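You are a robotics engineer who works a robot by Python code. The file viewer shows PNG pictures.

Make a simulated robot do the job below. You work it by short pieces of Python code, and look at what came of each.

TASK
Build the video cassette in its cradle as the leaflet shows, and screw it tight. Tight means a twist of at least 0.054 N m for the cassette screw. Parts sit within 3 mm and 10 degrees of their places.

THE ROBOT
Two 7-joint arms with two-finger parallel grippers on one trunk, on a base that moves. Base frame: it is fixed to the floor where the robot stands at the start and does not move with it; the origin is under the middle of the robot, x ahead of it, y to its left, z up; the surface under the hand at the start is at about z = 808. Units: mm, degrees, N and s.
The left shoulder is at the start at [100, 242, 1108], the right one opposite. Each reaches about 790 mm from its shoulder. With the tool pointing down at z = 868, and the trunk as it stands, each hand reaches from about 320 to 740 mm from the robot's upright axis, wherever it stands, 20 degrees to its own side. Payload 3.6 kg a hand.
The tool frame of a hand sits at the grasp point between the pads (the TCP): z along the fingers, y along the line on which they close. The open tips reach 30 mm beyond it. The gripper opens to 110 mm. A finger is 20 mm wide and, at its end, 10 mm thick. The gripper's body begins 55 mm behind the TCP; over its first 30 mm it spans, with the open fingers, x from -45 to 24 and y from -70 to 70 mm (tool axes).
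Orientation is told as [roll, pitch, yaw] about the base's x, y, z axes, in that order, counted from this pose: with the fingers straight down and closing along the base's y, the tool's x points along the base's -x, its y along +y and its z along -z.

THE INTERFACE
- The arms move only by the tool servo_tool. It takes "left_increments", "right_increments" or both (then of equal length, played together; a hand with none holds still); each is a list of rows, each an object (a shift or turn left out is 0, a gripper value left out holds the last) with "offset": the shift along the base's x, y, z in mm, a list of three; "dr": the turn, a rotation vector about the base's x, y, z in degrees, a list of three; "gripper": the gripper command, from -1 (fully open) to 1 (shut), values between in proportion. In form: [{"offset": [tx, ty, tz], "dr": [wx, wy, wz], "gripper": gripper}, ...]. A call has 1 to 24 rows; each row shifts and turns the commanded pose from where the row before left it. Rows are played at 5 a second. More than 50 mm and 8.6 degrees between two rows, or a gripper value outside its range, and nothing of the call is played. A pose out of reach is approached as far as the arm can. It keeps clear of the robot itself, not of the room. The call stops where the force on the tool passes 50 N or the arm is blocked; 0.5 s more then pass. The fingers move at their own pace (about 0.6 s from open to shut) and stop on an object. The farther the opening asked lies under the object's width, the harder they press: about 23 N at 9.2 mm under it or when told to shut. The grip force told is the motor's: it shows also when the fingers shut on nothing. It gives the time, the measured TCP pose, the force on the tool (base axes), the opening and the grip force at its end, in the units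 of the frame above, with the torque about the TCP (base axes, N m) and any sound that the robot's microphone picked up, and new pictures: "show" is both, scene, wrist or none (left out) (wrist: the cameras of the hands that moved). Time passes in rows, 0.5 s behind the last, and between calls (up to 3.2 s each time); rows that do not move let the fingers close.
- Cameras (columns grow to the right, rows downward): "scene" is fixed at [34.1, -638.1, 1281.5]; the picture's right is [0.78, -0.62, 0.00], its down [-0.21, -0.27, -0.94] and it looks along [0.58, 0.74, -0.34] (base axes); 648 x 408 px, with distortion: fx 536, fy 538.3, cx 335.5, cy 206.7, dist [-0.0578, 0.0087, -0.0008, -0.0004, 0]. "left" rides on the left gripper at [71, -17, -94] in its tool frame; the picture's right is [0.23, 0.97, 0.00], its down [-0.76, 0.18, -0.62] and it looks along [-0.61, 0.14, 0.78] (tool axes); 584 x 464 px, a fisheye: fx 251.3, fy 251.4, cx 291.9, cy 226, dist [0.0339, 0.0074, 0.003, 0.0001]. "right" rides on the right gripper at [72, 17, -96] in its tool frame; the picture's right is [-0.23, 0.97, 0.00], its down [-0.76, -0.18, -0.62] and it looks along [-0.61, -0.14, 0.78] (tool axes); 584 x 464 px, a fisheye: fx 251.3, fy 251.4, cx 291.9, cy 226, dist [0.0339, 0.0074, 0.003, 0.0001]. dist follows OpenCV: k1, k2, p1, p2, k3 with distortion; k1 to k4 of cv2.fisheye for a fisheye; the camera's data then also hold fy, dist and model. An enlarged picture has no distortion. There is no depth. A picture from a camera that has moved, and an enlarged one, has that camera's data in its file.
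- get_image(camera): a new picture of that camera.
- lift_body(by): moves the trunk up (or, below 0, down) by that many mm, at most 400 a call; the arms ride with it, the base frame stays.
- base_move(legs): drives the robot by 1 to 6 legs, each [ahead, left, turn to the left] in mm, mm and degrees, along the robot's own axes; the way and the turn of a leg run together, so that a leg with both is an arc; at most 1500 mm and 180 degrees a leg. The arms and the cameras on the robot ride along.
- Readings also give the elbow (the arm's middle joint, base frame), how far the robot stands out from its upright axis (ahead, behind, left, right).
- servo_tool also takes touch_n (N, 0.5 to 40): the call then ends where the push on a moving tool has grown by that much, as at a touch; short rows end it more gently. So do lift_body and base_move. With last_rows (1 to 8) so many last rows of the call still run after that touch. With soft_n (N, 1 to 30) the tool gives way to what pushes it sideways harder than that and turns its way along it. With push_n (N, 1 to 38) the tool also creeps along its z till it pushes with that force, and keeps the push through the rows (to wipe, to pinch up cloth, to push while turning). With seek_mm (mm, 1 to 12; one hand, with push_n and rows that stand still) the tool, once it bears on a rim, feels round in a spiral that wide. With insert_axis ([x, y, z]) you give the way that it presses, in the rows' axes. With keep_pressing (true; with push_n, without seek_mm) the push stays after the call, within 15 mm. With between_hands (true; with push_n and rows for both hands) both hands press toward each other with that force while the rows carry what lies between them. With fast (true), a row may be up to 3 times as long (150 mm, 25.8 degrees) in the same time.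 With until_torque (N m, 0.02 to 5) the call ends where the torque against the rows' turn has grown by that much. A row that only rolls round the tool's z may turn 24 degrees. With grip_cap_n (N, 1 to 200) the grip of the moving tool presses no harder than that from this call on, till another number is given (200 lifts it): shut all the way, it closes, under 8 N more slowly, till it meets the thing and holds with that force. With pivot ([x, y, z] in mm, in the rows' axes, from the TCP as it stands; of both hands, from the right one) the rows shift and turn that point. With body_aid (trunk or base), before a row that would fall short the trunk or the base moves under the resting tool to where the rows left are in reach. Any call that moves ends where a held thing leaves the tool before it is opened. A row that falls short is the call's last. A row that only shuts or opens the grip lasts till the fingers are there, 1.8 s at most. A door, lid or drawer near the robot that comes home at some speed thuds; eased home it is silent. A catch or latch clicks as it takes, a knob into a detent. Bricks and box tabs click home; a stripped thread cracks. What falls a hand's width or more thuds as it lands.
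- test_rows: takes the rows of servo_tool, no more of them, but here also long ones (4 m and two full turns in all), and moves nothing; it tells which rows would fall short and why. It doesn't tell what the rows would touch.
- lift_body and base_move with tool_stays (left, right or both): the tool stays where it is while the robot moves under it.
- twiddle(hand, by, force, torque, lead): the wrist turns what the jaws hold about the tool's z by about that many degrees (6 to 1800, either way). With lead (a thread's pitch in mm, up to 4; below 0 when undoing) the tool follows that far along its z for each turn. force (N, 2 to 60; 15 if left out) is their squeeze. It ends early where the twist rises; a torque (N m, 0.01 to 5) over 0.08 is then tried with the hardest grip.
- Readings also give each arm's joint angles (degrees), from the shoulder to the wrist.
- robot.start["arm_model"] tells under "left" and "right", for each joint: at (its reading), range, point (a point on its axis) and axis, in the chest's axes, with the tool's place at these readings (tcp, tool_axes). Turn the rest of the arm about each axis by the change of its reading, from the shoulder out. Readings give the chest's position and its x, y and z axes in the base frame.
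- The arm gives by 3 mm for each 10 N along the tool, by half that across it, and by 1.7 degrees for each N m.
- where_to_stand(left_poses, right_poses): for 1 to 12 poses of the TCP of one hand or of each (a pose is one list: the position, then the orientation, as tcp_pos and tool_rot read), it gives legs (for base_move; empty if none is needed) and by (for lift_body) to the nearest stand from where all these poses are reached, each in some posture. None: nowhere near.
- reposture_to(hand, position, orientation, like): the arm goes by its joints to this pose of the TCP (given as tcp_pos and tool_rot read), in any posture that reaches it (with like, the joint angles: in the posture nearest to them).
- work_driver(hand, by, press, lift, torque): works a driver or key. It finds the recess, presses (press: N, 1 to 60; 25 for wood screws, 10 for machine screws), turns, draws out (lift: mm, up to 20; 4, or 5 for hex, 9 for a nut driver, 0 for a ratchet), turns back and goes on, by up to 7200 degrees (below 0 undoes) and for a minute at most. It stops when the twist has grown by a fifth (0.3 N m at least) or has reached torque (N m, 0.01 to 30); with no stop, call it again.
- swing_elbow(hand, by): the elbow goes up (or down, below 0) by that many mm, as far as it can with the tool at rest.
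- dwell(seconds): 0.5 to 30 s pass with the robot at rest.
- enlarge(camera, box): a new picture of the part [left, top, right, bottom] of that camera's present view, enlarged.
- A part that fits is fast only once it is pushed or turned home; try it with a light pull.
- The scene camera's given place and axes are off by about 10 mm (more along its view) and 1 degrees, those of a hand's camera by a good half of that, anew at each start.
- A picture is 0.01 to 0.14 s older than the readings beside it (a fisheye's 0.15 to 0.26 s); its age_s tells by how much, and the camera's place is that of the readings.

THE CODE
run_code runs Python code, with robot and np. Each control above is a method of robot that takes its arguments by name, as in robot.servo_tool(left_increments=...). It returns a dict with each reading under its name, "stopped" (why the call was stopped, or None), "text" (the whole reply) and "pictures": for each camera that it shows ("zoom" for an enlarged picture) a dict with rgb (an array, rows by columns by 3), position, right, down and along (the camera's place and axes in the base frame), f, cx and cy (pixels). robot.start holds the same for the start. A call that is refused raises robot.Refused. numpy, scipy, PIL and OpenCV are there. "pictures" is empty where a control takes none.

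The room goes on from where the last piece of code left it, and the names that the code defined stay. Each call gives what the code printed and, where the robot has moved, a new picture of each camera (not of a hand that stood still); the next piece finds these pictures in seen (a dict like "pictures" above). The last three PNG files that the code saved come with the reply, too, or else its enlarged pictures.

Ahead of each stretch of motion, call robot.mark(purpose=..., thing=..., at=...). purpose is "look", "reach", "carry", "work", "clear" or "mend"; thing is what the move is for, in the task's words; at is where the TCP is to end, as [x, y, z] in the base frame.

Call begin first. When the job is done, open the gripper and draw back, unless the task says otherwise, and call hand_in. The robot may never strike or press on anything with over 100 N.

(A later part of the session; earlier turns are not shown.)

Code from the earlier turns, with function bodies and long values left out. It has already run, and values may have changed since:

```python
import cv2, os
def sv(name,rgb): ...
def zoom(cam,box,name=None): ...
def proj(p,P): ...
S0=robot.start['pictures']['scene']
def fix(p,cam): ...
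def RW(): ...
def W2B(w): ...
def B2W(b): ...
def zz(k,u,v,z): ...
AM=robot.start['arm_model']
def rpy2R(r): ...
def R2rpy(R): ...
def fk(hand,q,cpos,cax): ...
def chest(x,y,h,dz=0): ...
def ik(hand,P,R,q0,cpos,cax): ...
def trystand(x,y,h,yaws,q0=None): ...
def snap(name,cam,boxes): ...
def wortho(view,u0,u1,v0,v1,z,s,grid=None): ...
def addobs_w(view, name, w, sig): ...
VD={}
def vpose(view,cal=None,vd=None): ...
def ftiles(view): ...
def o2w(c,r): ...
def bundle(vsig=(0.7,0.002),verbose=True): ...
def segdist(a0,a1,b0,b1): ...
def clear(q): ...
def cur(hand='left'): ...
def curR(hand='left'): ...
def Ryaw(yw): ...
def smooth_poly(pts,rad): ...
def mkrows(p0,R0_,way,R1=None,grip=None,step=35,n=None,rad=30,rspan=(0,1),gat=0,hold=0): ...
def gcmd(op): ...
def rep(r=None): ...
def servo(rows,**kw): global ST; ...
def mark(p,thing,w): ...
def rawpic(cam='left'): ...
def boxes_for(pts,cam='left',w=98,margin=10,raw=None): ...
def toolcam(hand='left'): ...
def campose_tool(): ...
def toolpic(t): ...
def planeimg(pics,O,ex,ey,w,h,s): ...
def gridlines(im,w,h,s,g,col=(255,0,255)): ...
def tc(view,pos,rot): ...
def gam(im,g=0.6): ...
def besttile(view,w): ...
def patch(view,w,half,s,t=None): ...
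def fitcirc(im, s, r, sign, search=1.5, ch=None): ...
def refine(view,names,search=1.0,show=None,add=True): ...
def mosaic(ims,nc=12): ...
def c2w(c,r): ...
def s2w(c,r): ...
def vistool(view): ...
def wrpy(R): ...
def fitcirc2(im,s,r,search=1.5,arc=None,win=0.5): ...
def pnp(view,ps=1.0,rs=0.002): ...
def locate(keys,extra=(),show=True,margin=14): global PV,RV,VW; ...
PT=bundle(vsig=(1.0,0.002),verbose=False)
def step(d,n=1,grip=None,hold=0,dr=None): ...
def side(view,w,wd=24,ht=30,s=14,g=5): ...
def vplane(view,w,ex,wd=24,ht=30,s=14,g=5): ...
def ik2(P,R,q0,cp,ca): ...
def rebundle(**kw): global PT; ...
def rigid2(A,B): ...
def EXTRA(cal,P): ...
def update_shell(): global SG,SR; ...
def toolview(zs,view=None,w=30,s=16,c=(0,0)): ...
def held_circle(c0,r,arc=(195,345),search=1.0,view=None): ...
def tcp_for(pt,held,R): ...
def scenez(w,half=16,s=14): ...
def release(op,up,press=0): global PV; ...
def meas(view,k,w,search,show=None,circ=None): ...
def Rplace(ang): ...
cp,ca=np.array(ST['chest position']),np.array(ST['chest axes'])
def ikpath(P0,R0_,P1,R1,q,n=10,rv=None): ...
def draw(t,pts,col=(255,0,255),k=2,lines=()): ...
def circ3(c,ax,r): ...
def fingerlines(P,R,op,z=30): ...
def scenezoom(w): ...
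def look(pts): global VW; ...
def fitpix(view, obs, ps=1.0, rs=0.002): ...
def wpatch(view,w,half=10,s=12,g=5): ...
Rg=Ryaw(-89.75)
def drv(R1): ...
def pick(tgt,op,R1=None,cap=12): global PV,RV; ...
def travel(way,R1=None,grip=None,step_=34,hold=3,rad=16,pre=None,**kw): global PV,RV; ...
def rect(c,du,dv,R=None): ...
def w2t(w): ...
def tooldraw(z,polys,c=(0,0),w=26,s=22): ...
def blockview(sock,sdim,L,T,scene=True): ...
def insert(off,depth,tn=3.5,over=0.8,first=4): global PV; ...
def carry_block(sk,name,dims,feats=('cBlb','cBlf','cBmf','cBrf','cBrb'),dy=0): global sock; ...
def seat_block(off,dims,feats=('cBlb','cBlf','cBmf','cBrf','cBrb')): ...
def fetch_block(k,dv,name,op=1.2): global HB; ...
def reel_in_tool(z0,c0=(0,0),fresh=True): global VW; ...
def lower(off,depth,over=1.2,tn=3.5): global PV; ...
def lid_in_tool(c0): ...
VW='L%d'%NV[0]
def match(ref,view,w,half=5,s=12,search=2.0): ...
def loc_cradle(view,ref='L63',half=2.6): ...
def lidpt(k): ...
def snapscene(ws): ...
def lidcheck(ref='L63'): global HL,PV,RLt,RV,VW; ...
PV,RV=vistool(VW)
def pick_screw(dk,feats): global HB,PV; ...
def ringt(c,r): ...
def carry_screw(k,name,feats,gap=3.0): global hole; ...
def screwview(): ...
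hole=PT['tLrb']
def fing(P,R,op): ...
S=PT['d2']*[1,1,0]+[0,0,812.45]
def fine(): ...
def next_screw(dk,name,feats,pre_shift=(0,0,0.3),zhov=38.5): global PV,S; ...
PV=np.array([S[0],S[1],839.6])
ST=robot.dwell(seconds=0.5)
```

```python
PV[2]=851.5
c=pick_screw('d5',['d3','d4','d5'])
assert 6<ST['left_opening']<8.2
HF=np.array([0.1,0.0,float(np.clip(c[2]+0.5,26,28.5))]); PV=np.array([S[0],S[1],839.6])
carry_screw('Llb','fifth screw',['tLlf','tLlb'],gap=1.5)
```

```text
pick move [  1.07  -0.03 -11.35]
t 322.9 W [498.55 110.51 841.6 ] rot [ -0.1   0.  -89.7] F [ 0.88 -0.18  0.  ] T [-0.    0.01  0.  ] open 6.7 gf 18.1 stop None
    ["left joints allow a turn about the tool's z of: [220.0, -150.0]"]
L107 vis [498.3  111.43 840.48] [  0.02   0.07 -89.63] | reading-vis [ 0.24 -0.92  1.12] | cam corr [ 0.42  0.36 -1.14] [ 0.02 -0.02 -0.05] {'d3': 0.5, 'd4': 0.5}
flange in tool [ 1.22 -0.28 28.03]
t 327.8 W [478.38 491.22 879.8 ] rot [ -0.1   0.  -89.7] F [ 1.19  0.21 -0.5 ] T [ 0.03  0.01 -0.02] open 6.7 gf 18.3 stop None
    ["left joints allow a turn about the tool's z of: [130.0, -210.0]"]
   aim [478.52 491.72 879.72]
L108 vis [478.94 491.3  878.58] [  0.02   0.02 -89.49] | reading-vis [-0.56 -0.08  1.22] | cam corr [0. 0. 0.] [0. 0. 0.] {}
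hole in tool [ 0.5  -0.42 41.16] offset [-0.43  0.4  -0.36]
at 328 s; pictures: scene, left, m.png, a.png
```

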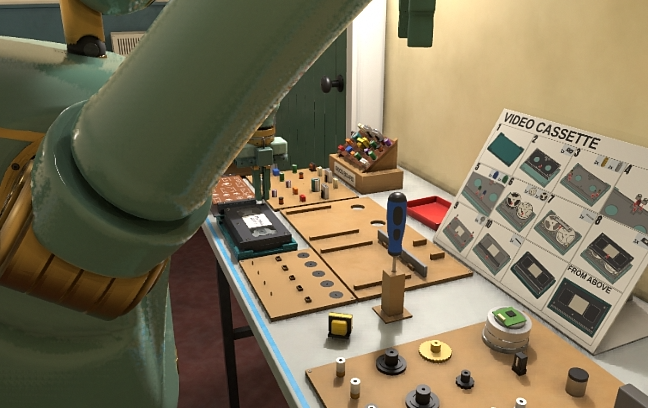

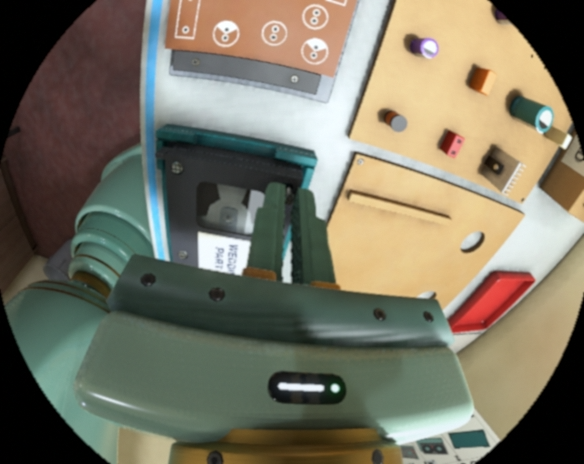

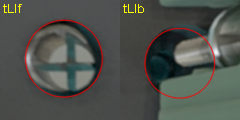

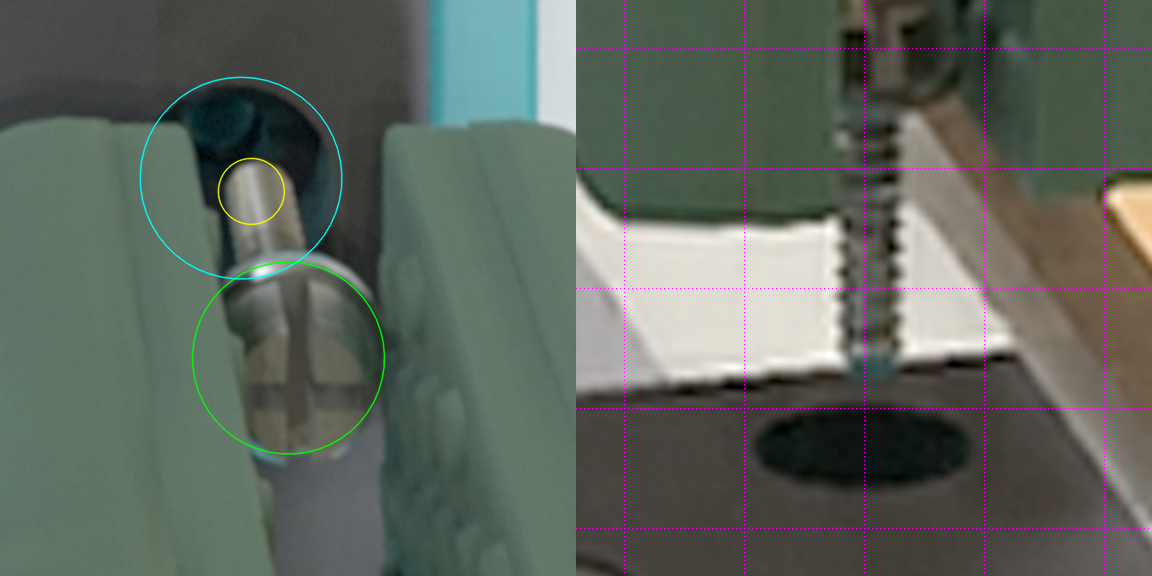

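```python
HF=np.array([1.0,0.0,27.0])
servo(step([-0.5,-1.15,-1.6],1)+step([0,0,-3.8],3,hold=3),touch_n=3.0)
if ST['stopped']: ST=robot.dwell(seconds=0.5); rep()
locate(['tLlf'],extra=[hole,hole+[0,0,10]],show=False)
fine()
```

```text
t 329.4 W [478.09 490.73 876.1 ] rot [ -0.1   0.  -89.7] F [0.37 0.93 0.1 ] T [ 0.02  0.01 -0.02] open 6.7 gf 18.7 stop None
    ["left joints allow a turn about the tool's z of: [130.0, -210.0]"]
L109 vis [478.92 489.84 874.69] [ -0.01   0.01 -89.6 ] | reading-vis [-0.83  0.89  1.41] | cam corr [0. 0. 0.] [0. 0. 0.] {}
hole in tool [ 1.98 -0.38 37.27]
at 329 s; pictures: scene, left, a.png
```

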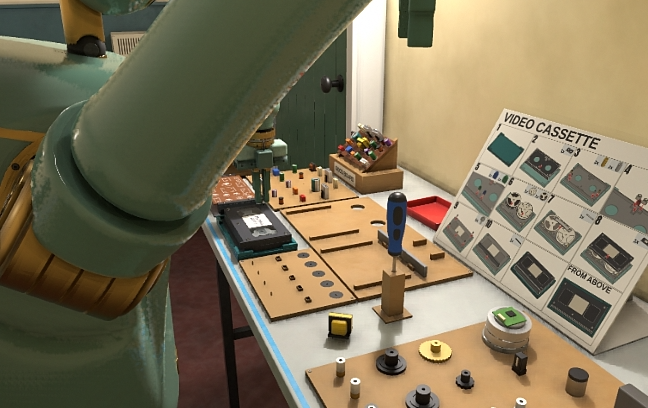

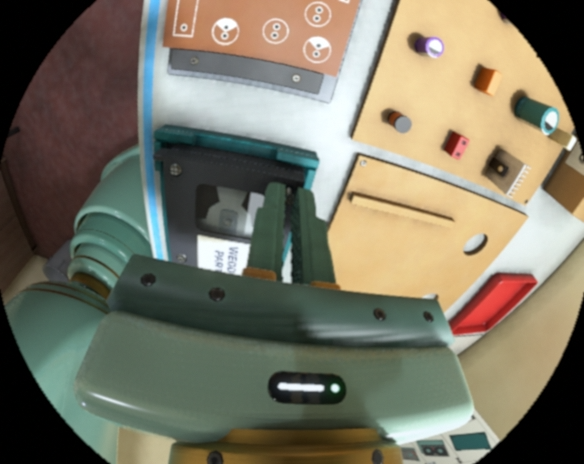

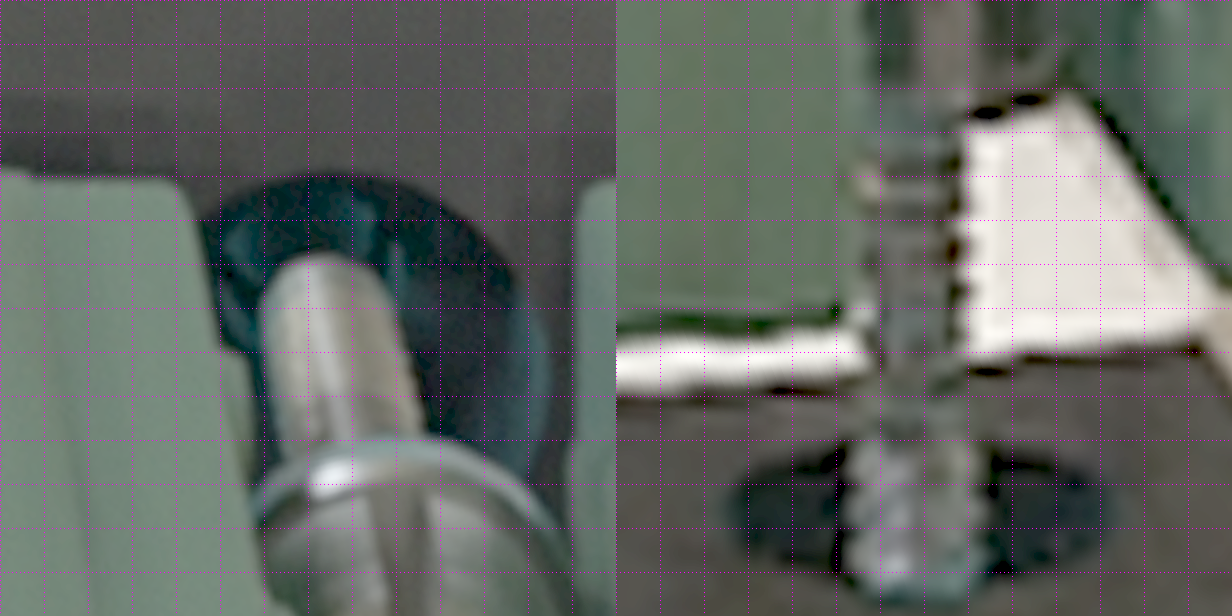

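```python
servo(step([-0.15,-0.45,-0.5],1,hold=1)+step([0,0,-5.8],5,hold=2),touch_n=3.0)
if ST['stopped']: ST=robot.dwell(seconds=0.5); rep()
locate(['tLlf'],extra=[hole,hole+[0,0,10]],show=False)
fine()
```

```text
t 331.4 W [477.   488.99 868.1 ] rot [ -0.1   0.1 -89.7] F [-0.18  2.23  0.4 ] T [0.01 0.02 0.01] open 6.7 gf 17.9 stop None
    ["left joints allow a turn about the tool's z of: [130.0, -210.0]"]
L110 vis [478.35 490.72 869.15] [ -0.01   0.2  -89.61] | reading-vis [-1.35 -1.73 -1.05] | cam corr [0. 0. 0.] [0. 0. 0.] {}
hole in tool [ 0.99  0.18 31.74]
at 331 s; pictures: scene, left, a.png
```

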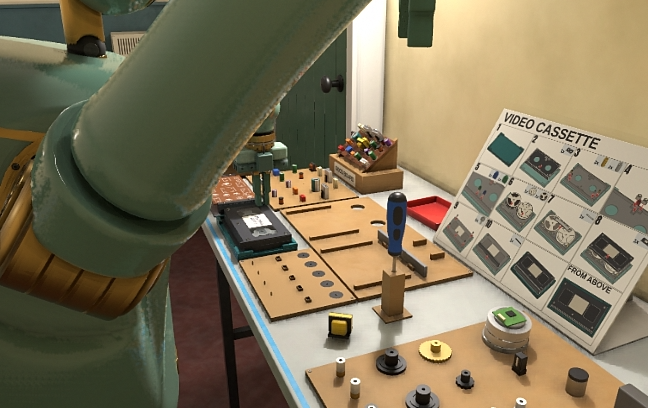

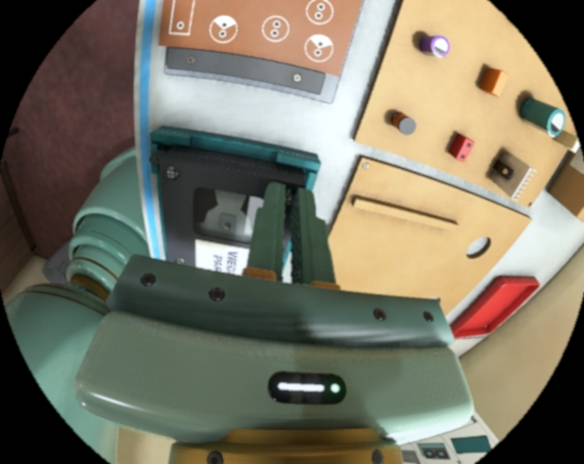

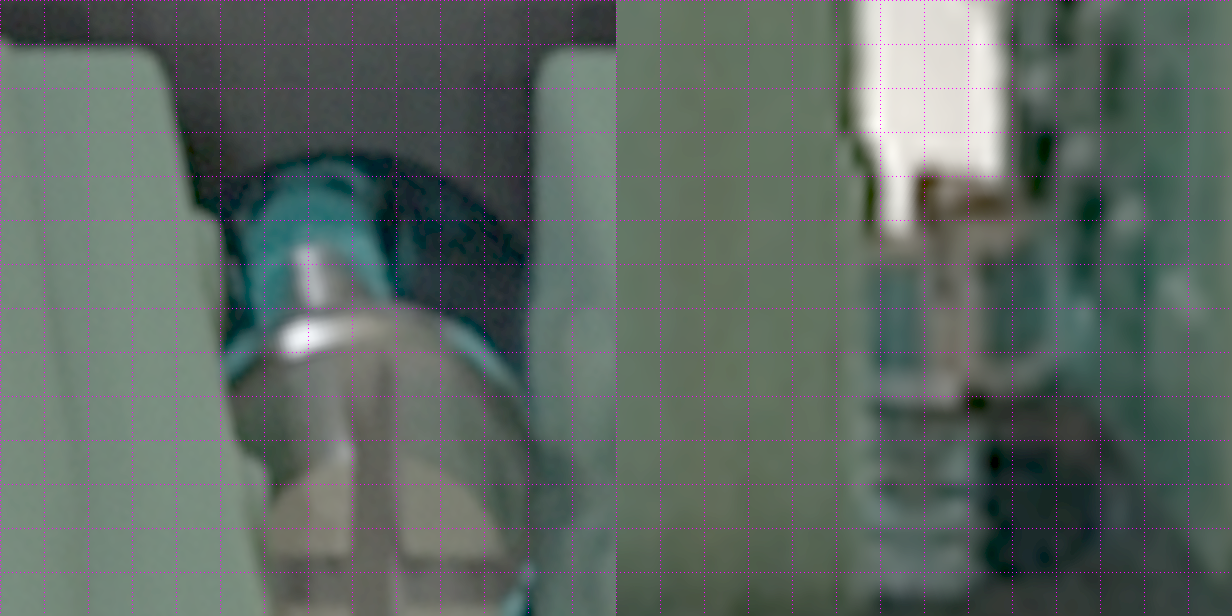

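```python
D=PT['drvhole']
f=fix(S0,'scene')
def scene_plane(w,wd,ht,s,g=10):
    P=W2B(w); o=f['position']; d=P-o; d[2]=0; d/=np.linalg.norm(d); ex=np.array([d[1],-d[0],0])
    ts=[]
    for dz in np.arange(-ht/2+15,ht/2+14,45):
        u,v=proj(f,P+[0,0,dz]); ts.append(fix(zoom('scene',[u-48,v-30,u+48,v+30]),'scene'))
    return gridlines(gam(planeimg(ts,P,ex,[0,0,-1],wd,ht,s),0.7),wd,ht,s,g)
a=scene_plane([D[0],D[1],960],60,120,9); b=scene_plane([D[0],D[1],860],60,120,9)
sv('a.png',np.hstack([a,b]))
print(B2W(f['position']))
```

```text
[ 194.68 -604.38 1267.72]
at 331 s; pictures: a.png
```

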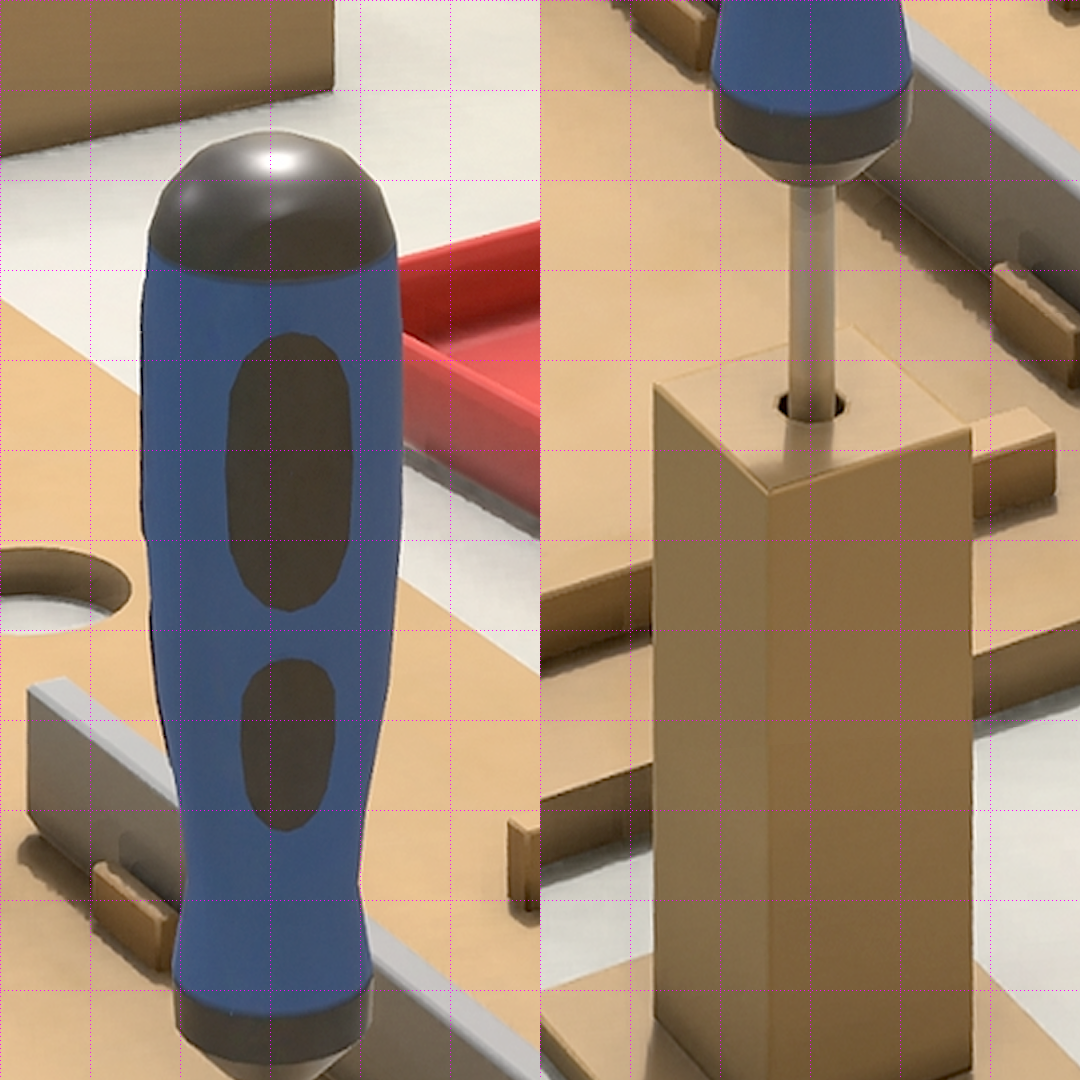

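```python
def rowsto(ways,P0=None):
    P=PV.copy() if P0 is None else np.array(P0,float); rows=[]
    for w in ways:
        if np.isscalar(w): rows.append({'offset':[0,0,0],'dr':[0,0,float(w)]}); continue
        rows+=step(np.array(w,float)-P,1); P=np.array(w,float)
    return rows
base=[[PV[0],PV[1],930],[D[0],D[1]+60,1055],[D[0],D[1],1050],[D[0],D[1],972],[D[0],D[1],1055]]
print(robot.test_rows(left_increments=rowsto(base))['text'])
for k in ['Lrb','Lrf','Lmf','Llf','Llb']:
    h=PT['t'+k]
    print(k,robot.test_rows(left_increments=rowsto(base+[[h[0],h[1],1030],[h[0],h[1],995],70,-140]))['text'][:500])
```

```text
every row is in reach
Lrb every row is in reach
Lrf every row is in reach
Lmf every row is in reach
Llf every row is in reach
Llb every row is in reach
at 331 s; pictures: scene
```

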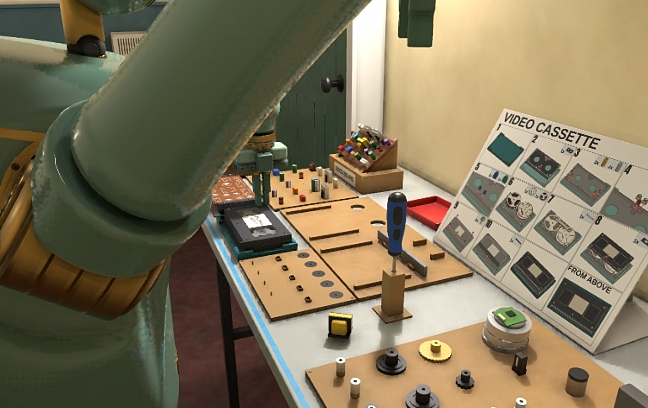

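```python
cp=np.array(ST['chest position']) if 'chest position' in ST else cp
print([k for k in ST.keys()])
ca=np.array(ST['chest axes']); q=np.array(ST['left_joint angles']); print(AM['left']['range'])
P=PV.copy()
for w in base+[[PT['t'+k][0],PT['t'+k][1],1000] for k in ['Lrb','Lrf','Lmf','Llf','Llb']]:
    q,e=ikpath(P,Rg,np.array(w,float),Rg,q,n=6); P=np.array(w,float); print(np.round(w),np.round(q),round(e,2),np.round(B2W(fk('left',q,cp,ca)[2][3])))
```

```text
['stopped', 'text', 'time', 'left_tcp_pos', 'left_tool_rot', 'left_ft_force', 'left_mean force', 'left_torque', 'left_opening', 'left_finger_force', 'left_joint angles', 'left_elbow', 'right_tcp_pos', 'right_tool_rot', 'right_ft_force', 'right_mean force', 'right_torque', 'right_opening', 'right_finger_force', 'right_joint angles', 'right_elbow', "left joints allow a turn about the tool's z of", 'trunk travel left (down, up)', 'robot x, y, heading', 'stands out', 'chest position', 'chest axes', 'pictures']
[[-66.0, 170.0], [-23.0, 147.0], [-147.0, 147.0], [2.0, 144.0], [-164.0, 164.0], [-164.0, 164.0], [-172.0, 172.0]]
[478. 491. 930.] [  67.   88.  -53.  110.  126. -113.  -31.] 0.0 [ 200.  570. 1110.]
[ 564.   99. 1055.] [ 121.   24.  -91.   94.  147. -116.   20.] 0.0 [ 443.  359. 1212.]
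[ 564.   39. 1050.] [ 119.   14.  -89.   87.  145. -117.   24.] 0.0 [ 459.  306. 1205.]
[564.  39. 972.] [ 109.   15.  -90.   91.  133. -112.   23.] 0.0 [ 469.  312. 1151.]
[ 564.   39. 1055.] [ 119.   13.  -89.   87.  146. -118.   24.] 0.0 [ 458.  305. 1207.]
[ 480.  323. 1000.] [ 117.   69.  -92.  124.  141. -119.    6.] 0.0 [ 294.  541. 1151.]
[ 403.  322. 1000.] [ 116.   79.  -87.  140.  147. -122.   15.] 0.0 [ 246.  560. 1140.]
[ 404.  407. 1000.] [  82.   93.  -54.  133.  146. -126.   -4.] 0.0 [ 174.  572. 1130.]
[ 402.  491. 1000.] [ 46. 113. -33. 122. 138. -99. -42.] 0.0 [ 120.  552. 1221.]
[ 479.  492. 1000.] [   8.  108.    4.  108.  138. -101.  -40.] 0.0 [ 197.  555. 1214.]
at 331 s; pictures: none, as the robot has not moved
```

```python
h=PT['tLrf']
for du in (-5,-10,-15,-25):
    for z in (985,1010):
        print(du,z,robot.test_rows(left_increments=rowsto(base+[[h[0],h[1],1030],[h[0]+du,h[1],z],70,-140]))['text'][:200])
```

```text
-5 985 every row is in reach
-5 1010 every row is in reach
-10 985 every row is in reach
-10 1010 every row is in reach
-15 985 left hand would fall short: row 8, 9 (row 8: joint 4 at its end (1 is at the shoulder); short by 3.0 mm and 51.0 degrees; the last pose is in reach with the trunk moved by 50.0 mm; with body_aid the r
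-15 1010 every row is in reach
-25 985 left hand would fall short: row 7, 8, 9 (row 7: joint 4 at its end (1 is at the shoulder); short by 16.0 mm and 0.0 degrees; the last pose is in reach with the trunk moved by 50.0 mm; with body_aid th
-25 1010 left hand would fall short: row 7, 8, 9 (row 7: joint 4 at its end (1 is at the shoulder); short by 5.0 mm and 0.0 degrees; the last pose is in reach with the trunk moved by -50.0 mm; with body_aid th
at 331 s; pictures: scene
```

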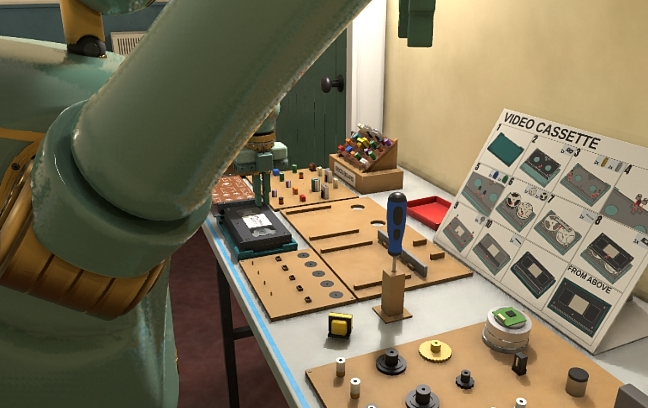

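```python
mark('clear','fifth screw',PV+[0,0,14])
servo([{'gripper':gcmd(15)}]+step([0,0,0],1))
mark('reach','screwdriver',[D[0],D[1],972])
travel([[PV[0]+3,PV[1]-10,935],[D[0]-15,D[1]+110,1062],[D[0],D[1],1062],[D[0],D[1],1040]],Rg,grip=gcmd(48),pre=[[0,0,3],[0,0,8]],rad=30,step_=44,hold=3,gat=2)
locate(['d4','d5','d3','bs2'],extra=[[D[0],D[1],1000],[D[0],D[1],975],[D[0],D[1],900],D],show=True)
sv('a.png',np.hstack([scene_plane([D[0],D[1],1000],90,90,7),cv2.resize(scenez(PT['tLlb']+[0,0,2],half=10,s=28),(630,630))]))
```

```text
t 332.2 W [477.54 488.93 868.6 ] rot [  0.   -0.1 -90.1] F [0.17 0.15 0.3 ] T [ 0.    0.   -0.03] open 14.8 gf 0.0 stop None
    ["left joints allow a turn about the tool's z of: [130.0, -210.0]"]
t 337.1 W [ 563.22   36.24 1037.9 ] rot [  0.4  -0.3 -90.1] F [ 1.33  0.04 -0.3 ] T [ 0.01 -0.04 -0.02] open 47.7 gf 0.0 stop None
    ["left joints allow a turn about the tool's z of: [230.0, -180.0]"]
   aim [ 563.56   38.53 1040.  ]
L111 vis [ 562.43   36.54 1037.8 ] [  0.23  -0.19 -90.11] | reading-vis [ 0.78 -0.3   0.1 ] | cam corr [-0.59  0.33 -0.41] [ 0.03  0.03 -0.01] {'d4': 0.4, 'd5': 0.4, 'bs2': 0.6}
at 337 s; pictures: scene, left, m.png, a.png
```

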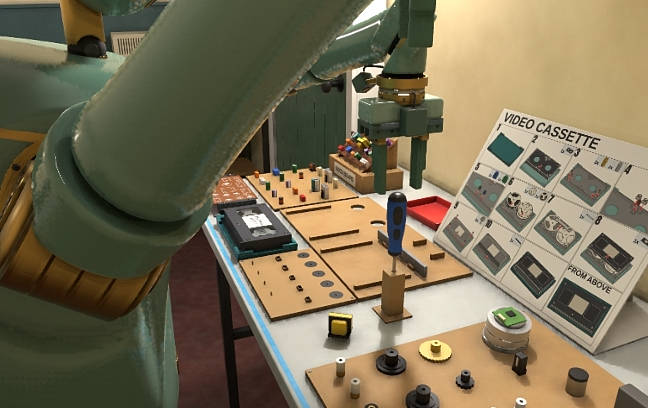

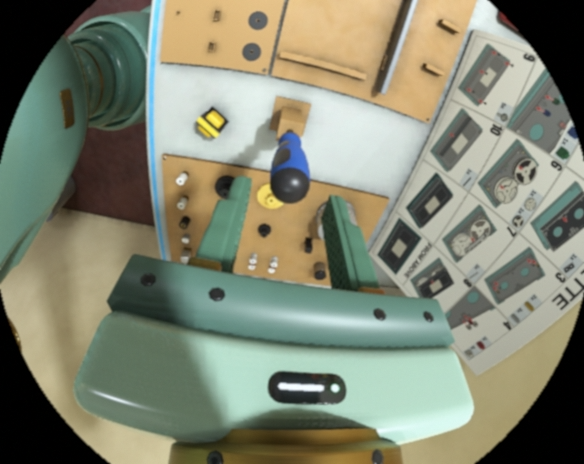

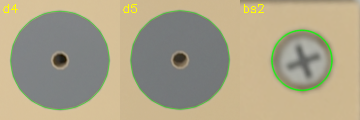

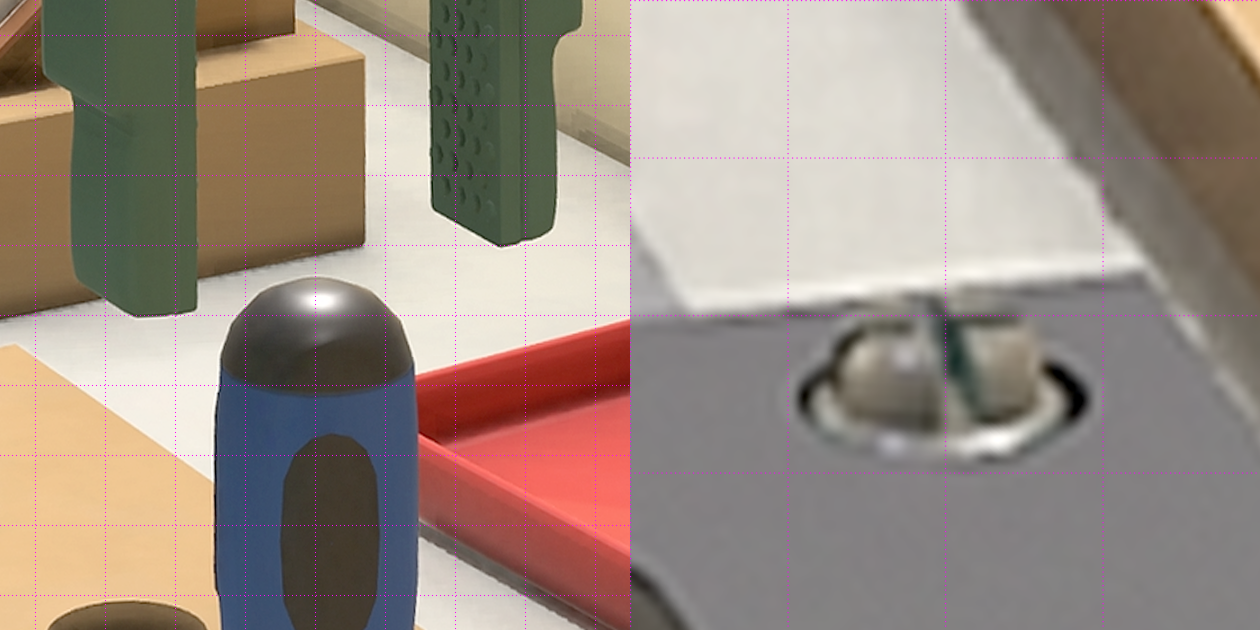

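```python
ST=robot.dwell(seconds=0.5); rep()
locate(['d4','d5','bs2'],extra=[[D[0],D[1],1000],[D[0],D[1],975],[D[0],D[1],900],D],show=False)
raw=rawpic(); u,v=proj(raw,W2B([D[0],D[1],950]))
t=fix(zoom('left',[u-55,v-55,u+55,v+55]),'left')
# apply view correction
o,R=vpose(VW); print(t.keys())
def ringw(z,r,c=D): return [np.array([c[0]+r*np.cos(a),c[1]+r*np.sin(a),z]) for a in np.linspace(0,2*np.pi,60)]
sv('a.png',draw(t,[D,[D[0],D[1],1005]],k=2,lines=[ringw(992.5,13.8),ringw(975,14.5),ringw(911,11),ringw(874.9,3.75)]))
print(VD[VW])
```

```text
t 337.6 W [ 563.29   36.36 1038.  ] rot [  0.4  -0.3 -90.1] F [1.16 0.31 0.6 ] T [-0.02 -0.01  0.01] open 47.7 gf 0.0 stop None
L112 vis [ 562.47   36.61 1037.83] [  0.24  -0.19 -90.1 ] | reading-vis [ 0.82 -0.25  0.17] | cam corr [-0.58  0.39 -0.37] [ 0.04  0.03 -0.01] {'d4': 0.4, 'd5': 0.4, 'bs2': 0.6}
dict_keys(['position', 'right', 'down', 'along', 'f', 'cx', 'cy', 'age_s', 'rgb'])
[-0.46  0.53 -0.37  0.    0.   -0.  ]
at 338 s; pictures: scene, a.png
```

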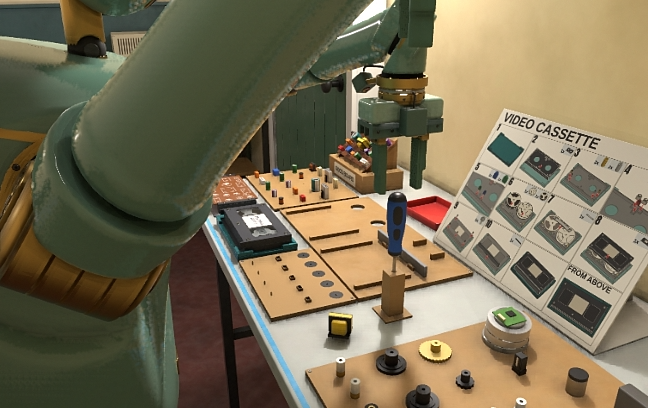

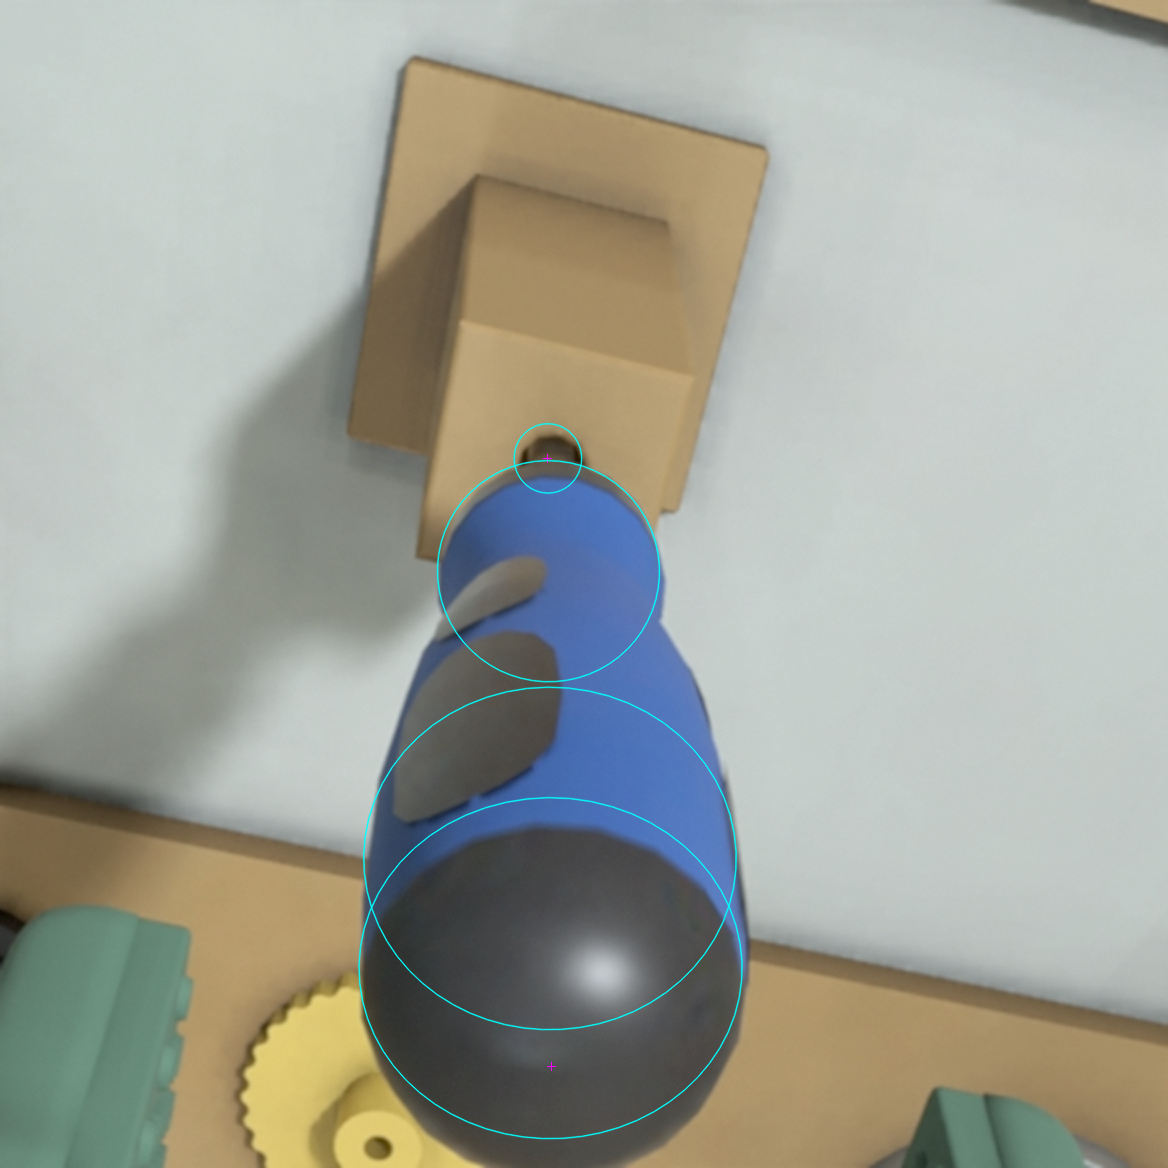

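```python
DA=np.array([563.4,37.5,972.0])
d=DA-PV; print(d, drv(Rg))
dr=drv(Rg)*0.8
rows=step([d[0]*0.8,d[1]*0.8,-10],1,dr=dr)+step([0,0,-22],1)+step([0,0,-22],1)+step([0,0,d[2]+54+3],1)+step([0,0,-3],1,hold=3)
servo(rows,grip_cap_n=200)
locate(['d4','d5','bs2'],extra=[[D[0],D[1],1000],[D[0],D[1],975],[D[0],D[1],900],D],show=False)
sv('a.png',scene_plane([DA[0],DA[1],975],90,110,7))
```

```text
[  0.93   0.89 -65.83] [0.24 0.18 0.35]
t 339.3 W [562.32  38.07 972.9 ] rot [  0.   -0.2 -89.9] F [0.58 0.15 0.4 ] T [-0.01 -0.01  0.02] open 47.7 gf 0.1 stop None
    ["left joints allow a turn about the tool's z of: [230.0, -190.0]"]
L113 vis [563.4   37.55 971.99] [ -0.11  -0.07 -89.78] | reading-vis [-1.08  0.52  0.91] | cam corr [-0.32  0.29 -0.46] [ 0.02  0.01 -0.01] {'d4': 0.4, 'd5': 0.7, 'bs2': 0.7}
at 339 s; pictures: scene, left, a.png
```

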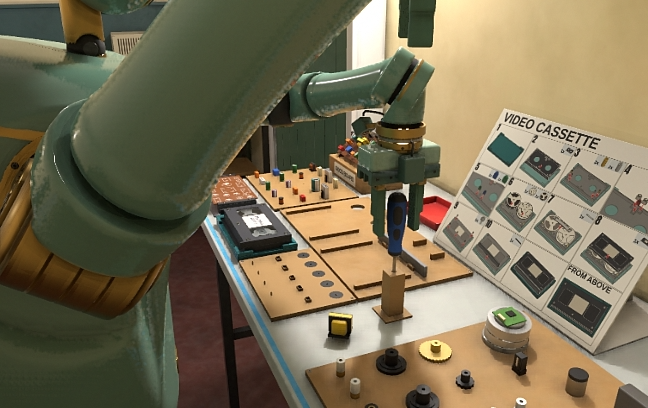

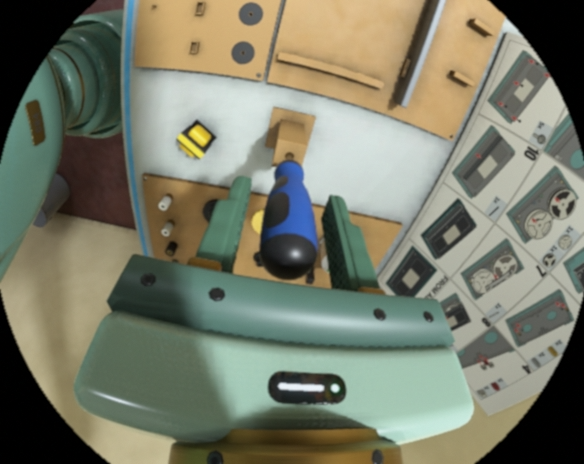

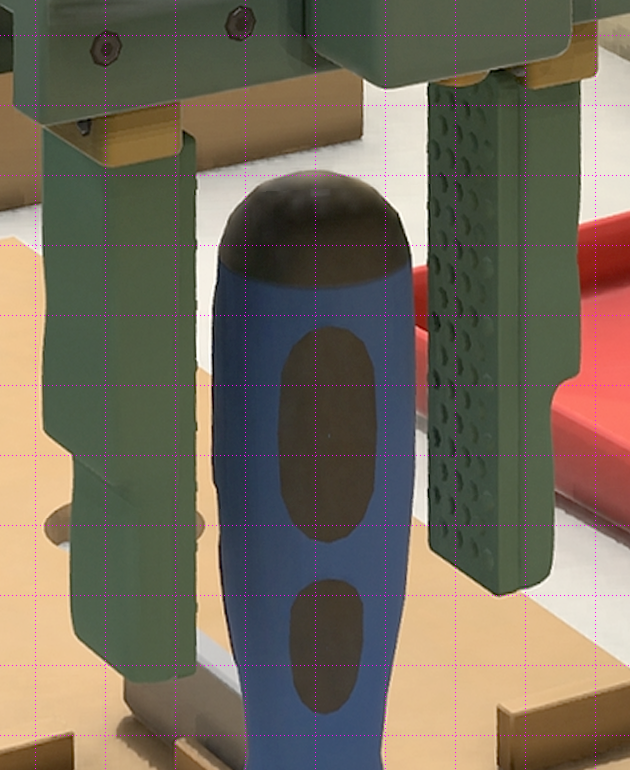

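```python
servo([{'gripper':1.0}]+step([0,0,0],1),grip_cap_n=200)
print(ST['left_opening'],ST['left_finger_force'],ST['left_mean force'])
assert 22<ST['left_opening']<32
DG=PV.copy()
mark('carry','screwdriver',[PT['tLrb'][0],PT['tLrb'][1],1005])
servo(step([0,0,3],1)+step([0,0,10],1)+step([0,0,54],3)+step([0,0,9],1)+step([0,0,3],1,hold=2))
locate(['d4','d5','bs2'],extra=[[D[0],D[1],885],[D[0],D[1],920],D],show=False)
sv('a.png',np.hstack([scene_plane([DA[0],DA[1],895],40,60,16,g=5),side(VW,[DA[0],DA[1],895],wd=40,ht=60,s=16)]))
```

```text
t 340.4 W [562.49  37.81 973.3 ] rot [ -0.1  -0.2 -89.8] F [ 0.32 -0.02  2.9 ] T [-0.02  0.03 -0.01] open 25.1 gf 22.8 stop None
    ["left joints allow a turn about the tool's z of: [230.0, -190.0]"]
25.1 22.8 [0.34, -0.22, 0.92]
t 342.3 W [ 563.05   37.64 1051.1 ] rot [  0.   -0.2 -89.9] F [ 0.45 -0.91 -0.1 ] T [ 0.02 -0.    0.01] open 25.1 gf 23.7 stop None
    ["left joints allow a turn about the tool's z of: [230.0, -180.0]"]
L114 vis [ 563.38   37.82 1051.03] [ -0.09  -0.03 -89.79] | reading-vis [-0.33 -0.18  0.07] | cam corr [-0.13  0.06 -0.48] [ 0.    0.01 -0.02] {'d4': 0.7, 'd5': 0.5, 'bs2': 0.7}
at 342 s; pictures: scene, left, a.png
```

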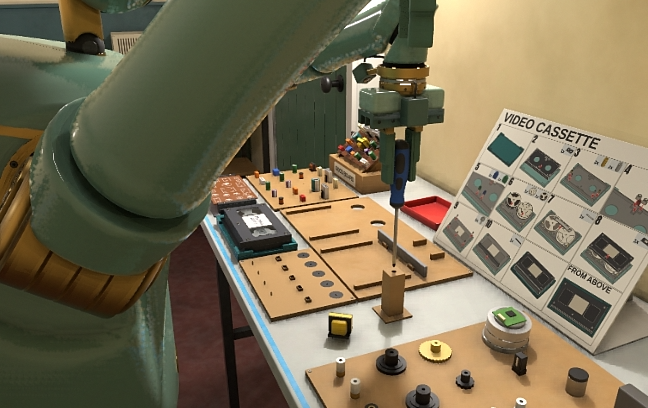

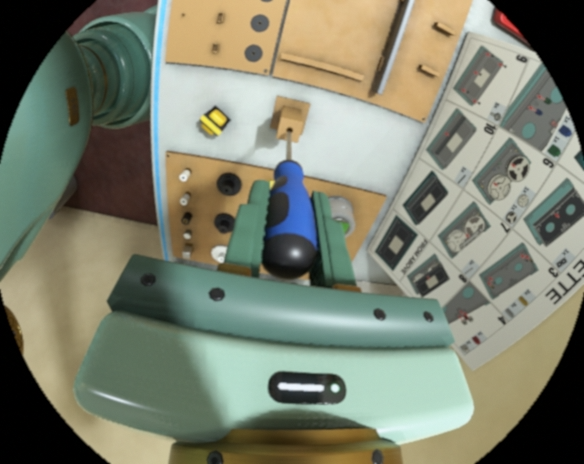

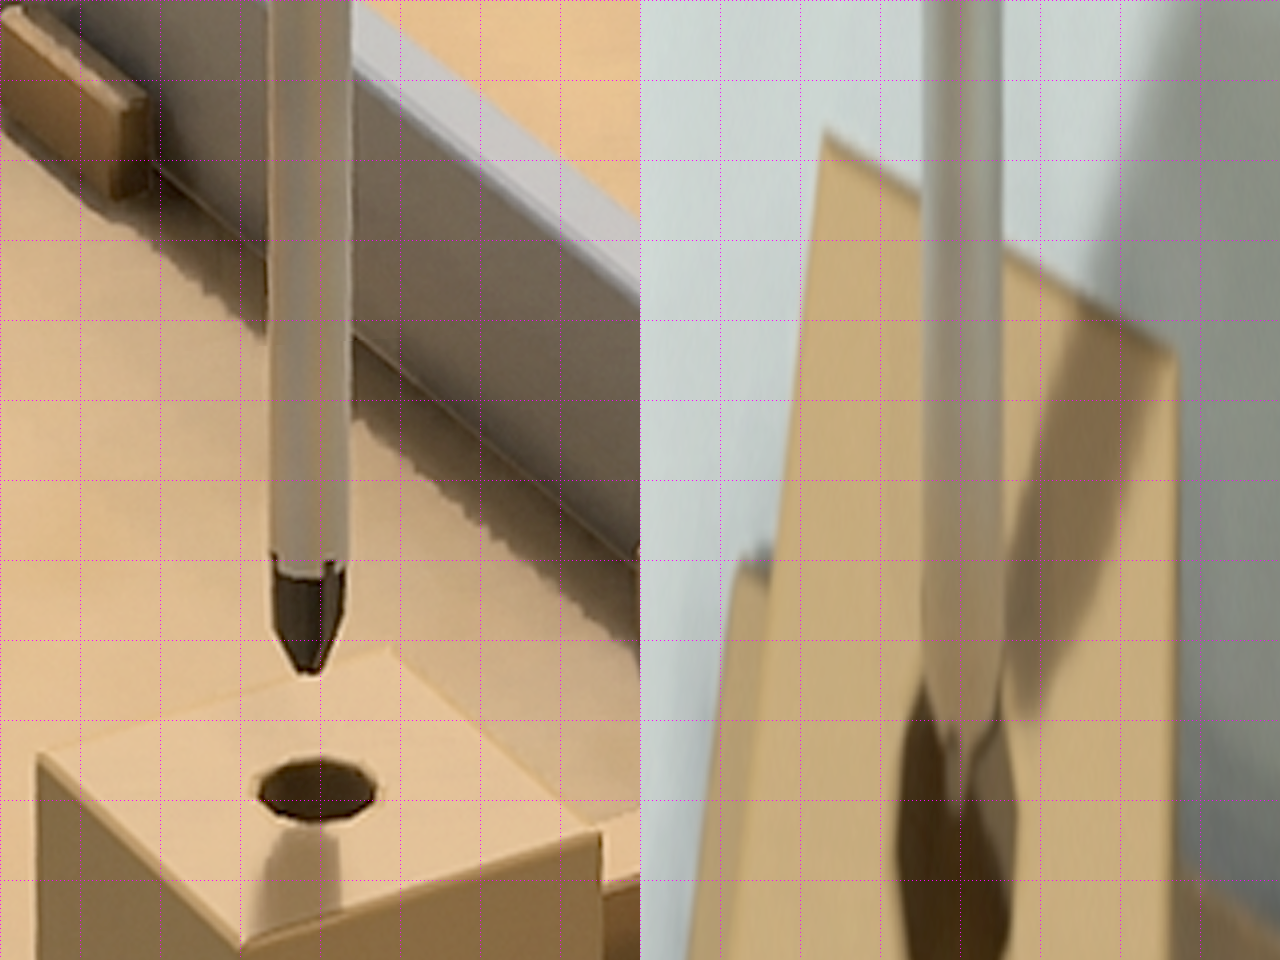

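```python
TIP=w2t([563.07,38.43,882.6]); print('tip in tool',TIP)
HT=840.7
def drvview(k):
    global hole
    hole=PT['t'+k]; head=hole*[1,1,0]+[0,0,HT]
    tipw=PV+B2W(RV@TIP); print('tip by model',tipw,'head - tip',head-tipw)
    t=scenezoom(head+[0,0,3]); o=t['position']; P=W2B(head+[0,0,3]); d=P-o; d[2]=0; d/=np.linalg.norm(d); ex=np.array([d[1],-d[0],0])
    b=gridlines(gam(planeimg([t],P,ex,[0,0,-1],20,24,24),0.6),20,24,24,2)
    a=gam(wortho(VW,hole[0]-12,hole[0]+12,hole[1]-16,hole[1]+8,HT,24),0.6).copy()
    o=B2W(vpose(VW)[0])
    def px(p):
        p=np.array(p); X=o+(p-o)*((HT-o[2])/(p[2]-o[2])); return (int((hole[1]+8-X[1])*24),int((hole[0]+12-X[0])*24))
    cv2.line(a,px(head),px(head+[0,0,60]),(255,0,255),1); cv2.circle(a,px(head),4,(255,0,255),1); cv2.circle(a,px(tipw),4,(0,255,255),1)
    sv('a.png',np.hstack([a[:576],b[:576]]))
def goto_screw(k,name,feats,way=None,gap=5.0):
    h=PT['t'+k]; hov=tcp_for(h*[1,1,0]+[0,0,HT+gap],TIP,Rg)
    mark('carry',name,hov)
    travel((way or [])+[hov+[0,0,12],hov],Rg,rad=10,step_=32,hold=4)
    locate(feats,extra=[h,h+[0,0,15]],show=False); drvview(k)
goto_screw('Lrb','screwdriver',['d1','d2','d3','bs1'],way=[[PV[0]-10,PV[1]+40,1053]])
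```

```text
tip in tool [  0.7   -0.04 168.43]
t 346.2 W [ 479.76  320.75 1015.5 ] rot [  0.   -0.2 -89.8] F [ 0.07  0.12 -0.9 ] T [0.03 0.02 0.04] open 25.1 gf 23.5 stop None
    ["left joints allow a turn about the tool's z of: [210.0, -170.0]"]
   aim [ 479.6   322.12 1014.13]
L115 vis [ 479.22  322.08 1014.68] [ -0.05  -0.13 -89.69] | reading-vis [ 0.54 -1.33  0.82] | cam corr [ 0.01 -0.92  0.23] [-0.05  0.05  0.11] {'d1': 0.6, 'bs1': 0.8}
tip by model [479.02 322.41 846.25] head - tip [ 0.54  0.41 -5.55]
at 346 s; pictures: scene, left, a.png
```

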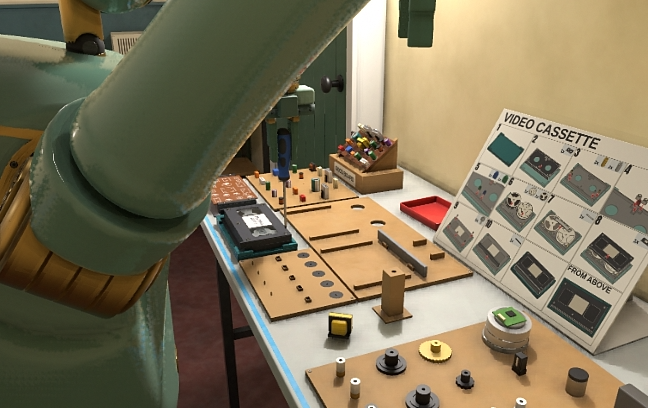

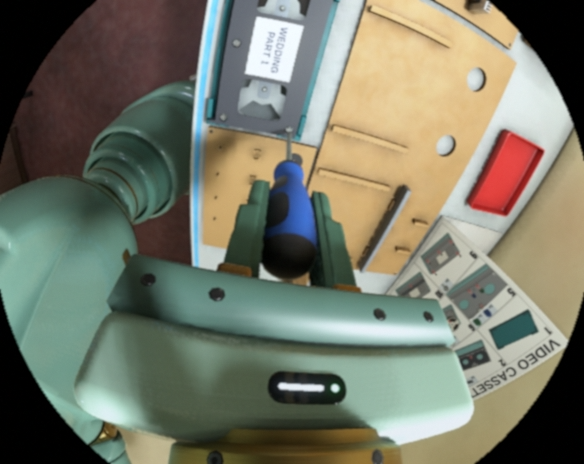

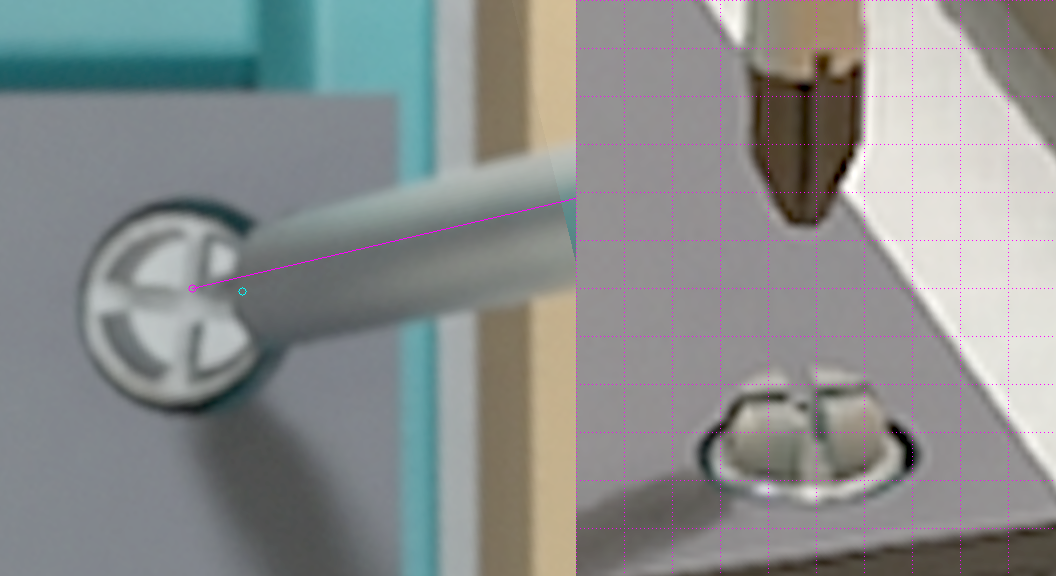

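```python
mark('work','right rear screw',PV+[0,0,-13])
ST=robot.work_driver(hand='left',by=2600,press=10,lift=4,torque=0.08); print(ST['text']); rep()
locate(['d1','d2','bs1'],extra=[hole,hole+[0,0,15]],show=False); drvview('Lrb')
```

```text
time: 400.6
left_tcp_pos: [545.3, 190.5, 1011.4]
left_tool_rot: [0.2, -0.2, 81.9]
left_ft_force: [0.0, 0.3, 0.1]
left_torque: [0.0, 0.0, 0.03]
left_opening: 25.1
left_finger_force: 23.2
left_joint angles: [87.1, 65.3, -55.4, 124.0, 154.2, -144.6, -148.0]
left_elbow: [436.4, 436.9, 1095.5]
right_tcp_pos: [417.3, -257.6, 1259.8]
right_tool_rot: [0.0, 0.1, -40.2]
right_ft_force: [0.3, -0.4, 0.7]
right_torque: [-0.01, -0.02, -0.01]
right_opening: 110.2
right_finger_force: 0.0
right_joint angles: [156.7, 33.3, -100.7, 92.5, -95.2, 137.5, -144.3]
right_elbow: [220.9, -443.3, 1342.0]
trunk travel left (down, up): [-240.0, 524.0]
robot x, y, heading: [69.1, -6.6, -14.6]
stands out: [471.0, 327.0, 589.0, 459.0]
chest position: [142.1, -19.9, 1124.1]
chest axes: [[0.9461, -0.2468, -0.2097], [0.2524, 0.9676, -0.0001], [0.203, -0.0529, 0.9778]]
turned: 553.0
t 400.6 W [ 477.98  324.31 1011.4 ] rot [ 0.2 -0.2 96.8] F [-0.08  0.29  0.1 ] T [0.   0.   0.03] open 25.1 gf 23.2 stop None
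    ['turned: 553.0']
L116 vis [ 478.61  323.28 1008.3 ] [ 0.2  -0.24 96.92] | reading-vis [-0.62  1.03  3.1 ] | cam corr [ 0.95  0.6  -2.45] [-0.01 -0.13  0.02] {'d1': 0.4, 'd2': 0.4, 'bs1': 0.8}
tip by model [478.05 323.22 839.87] head - tip [ 1.51 -0.39  0.83]
at 401 s; pictures: scene, left, a.png
```

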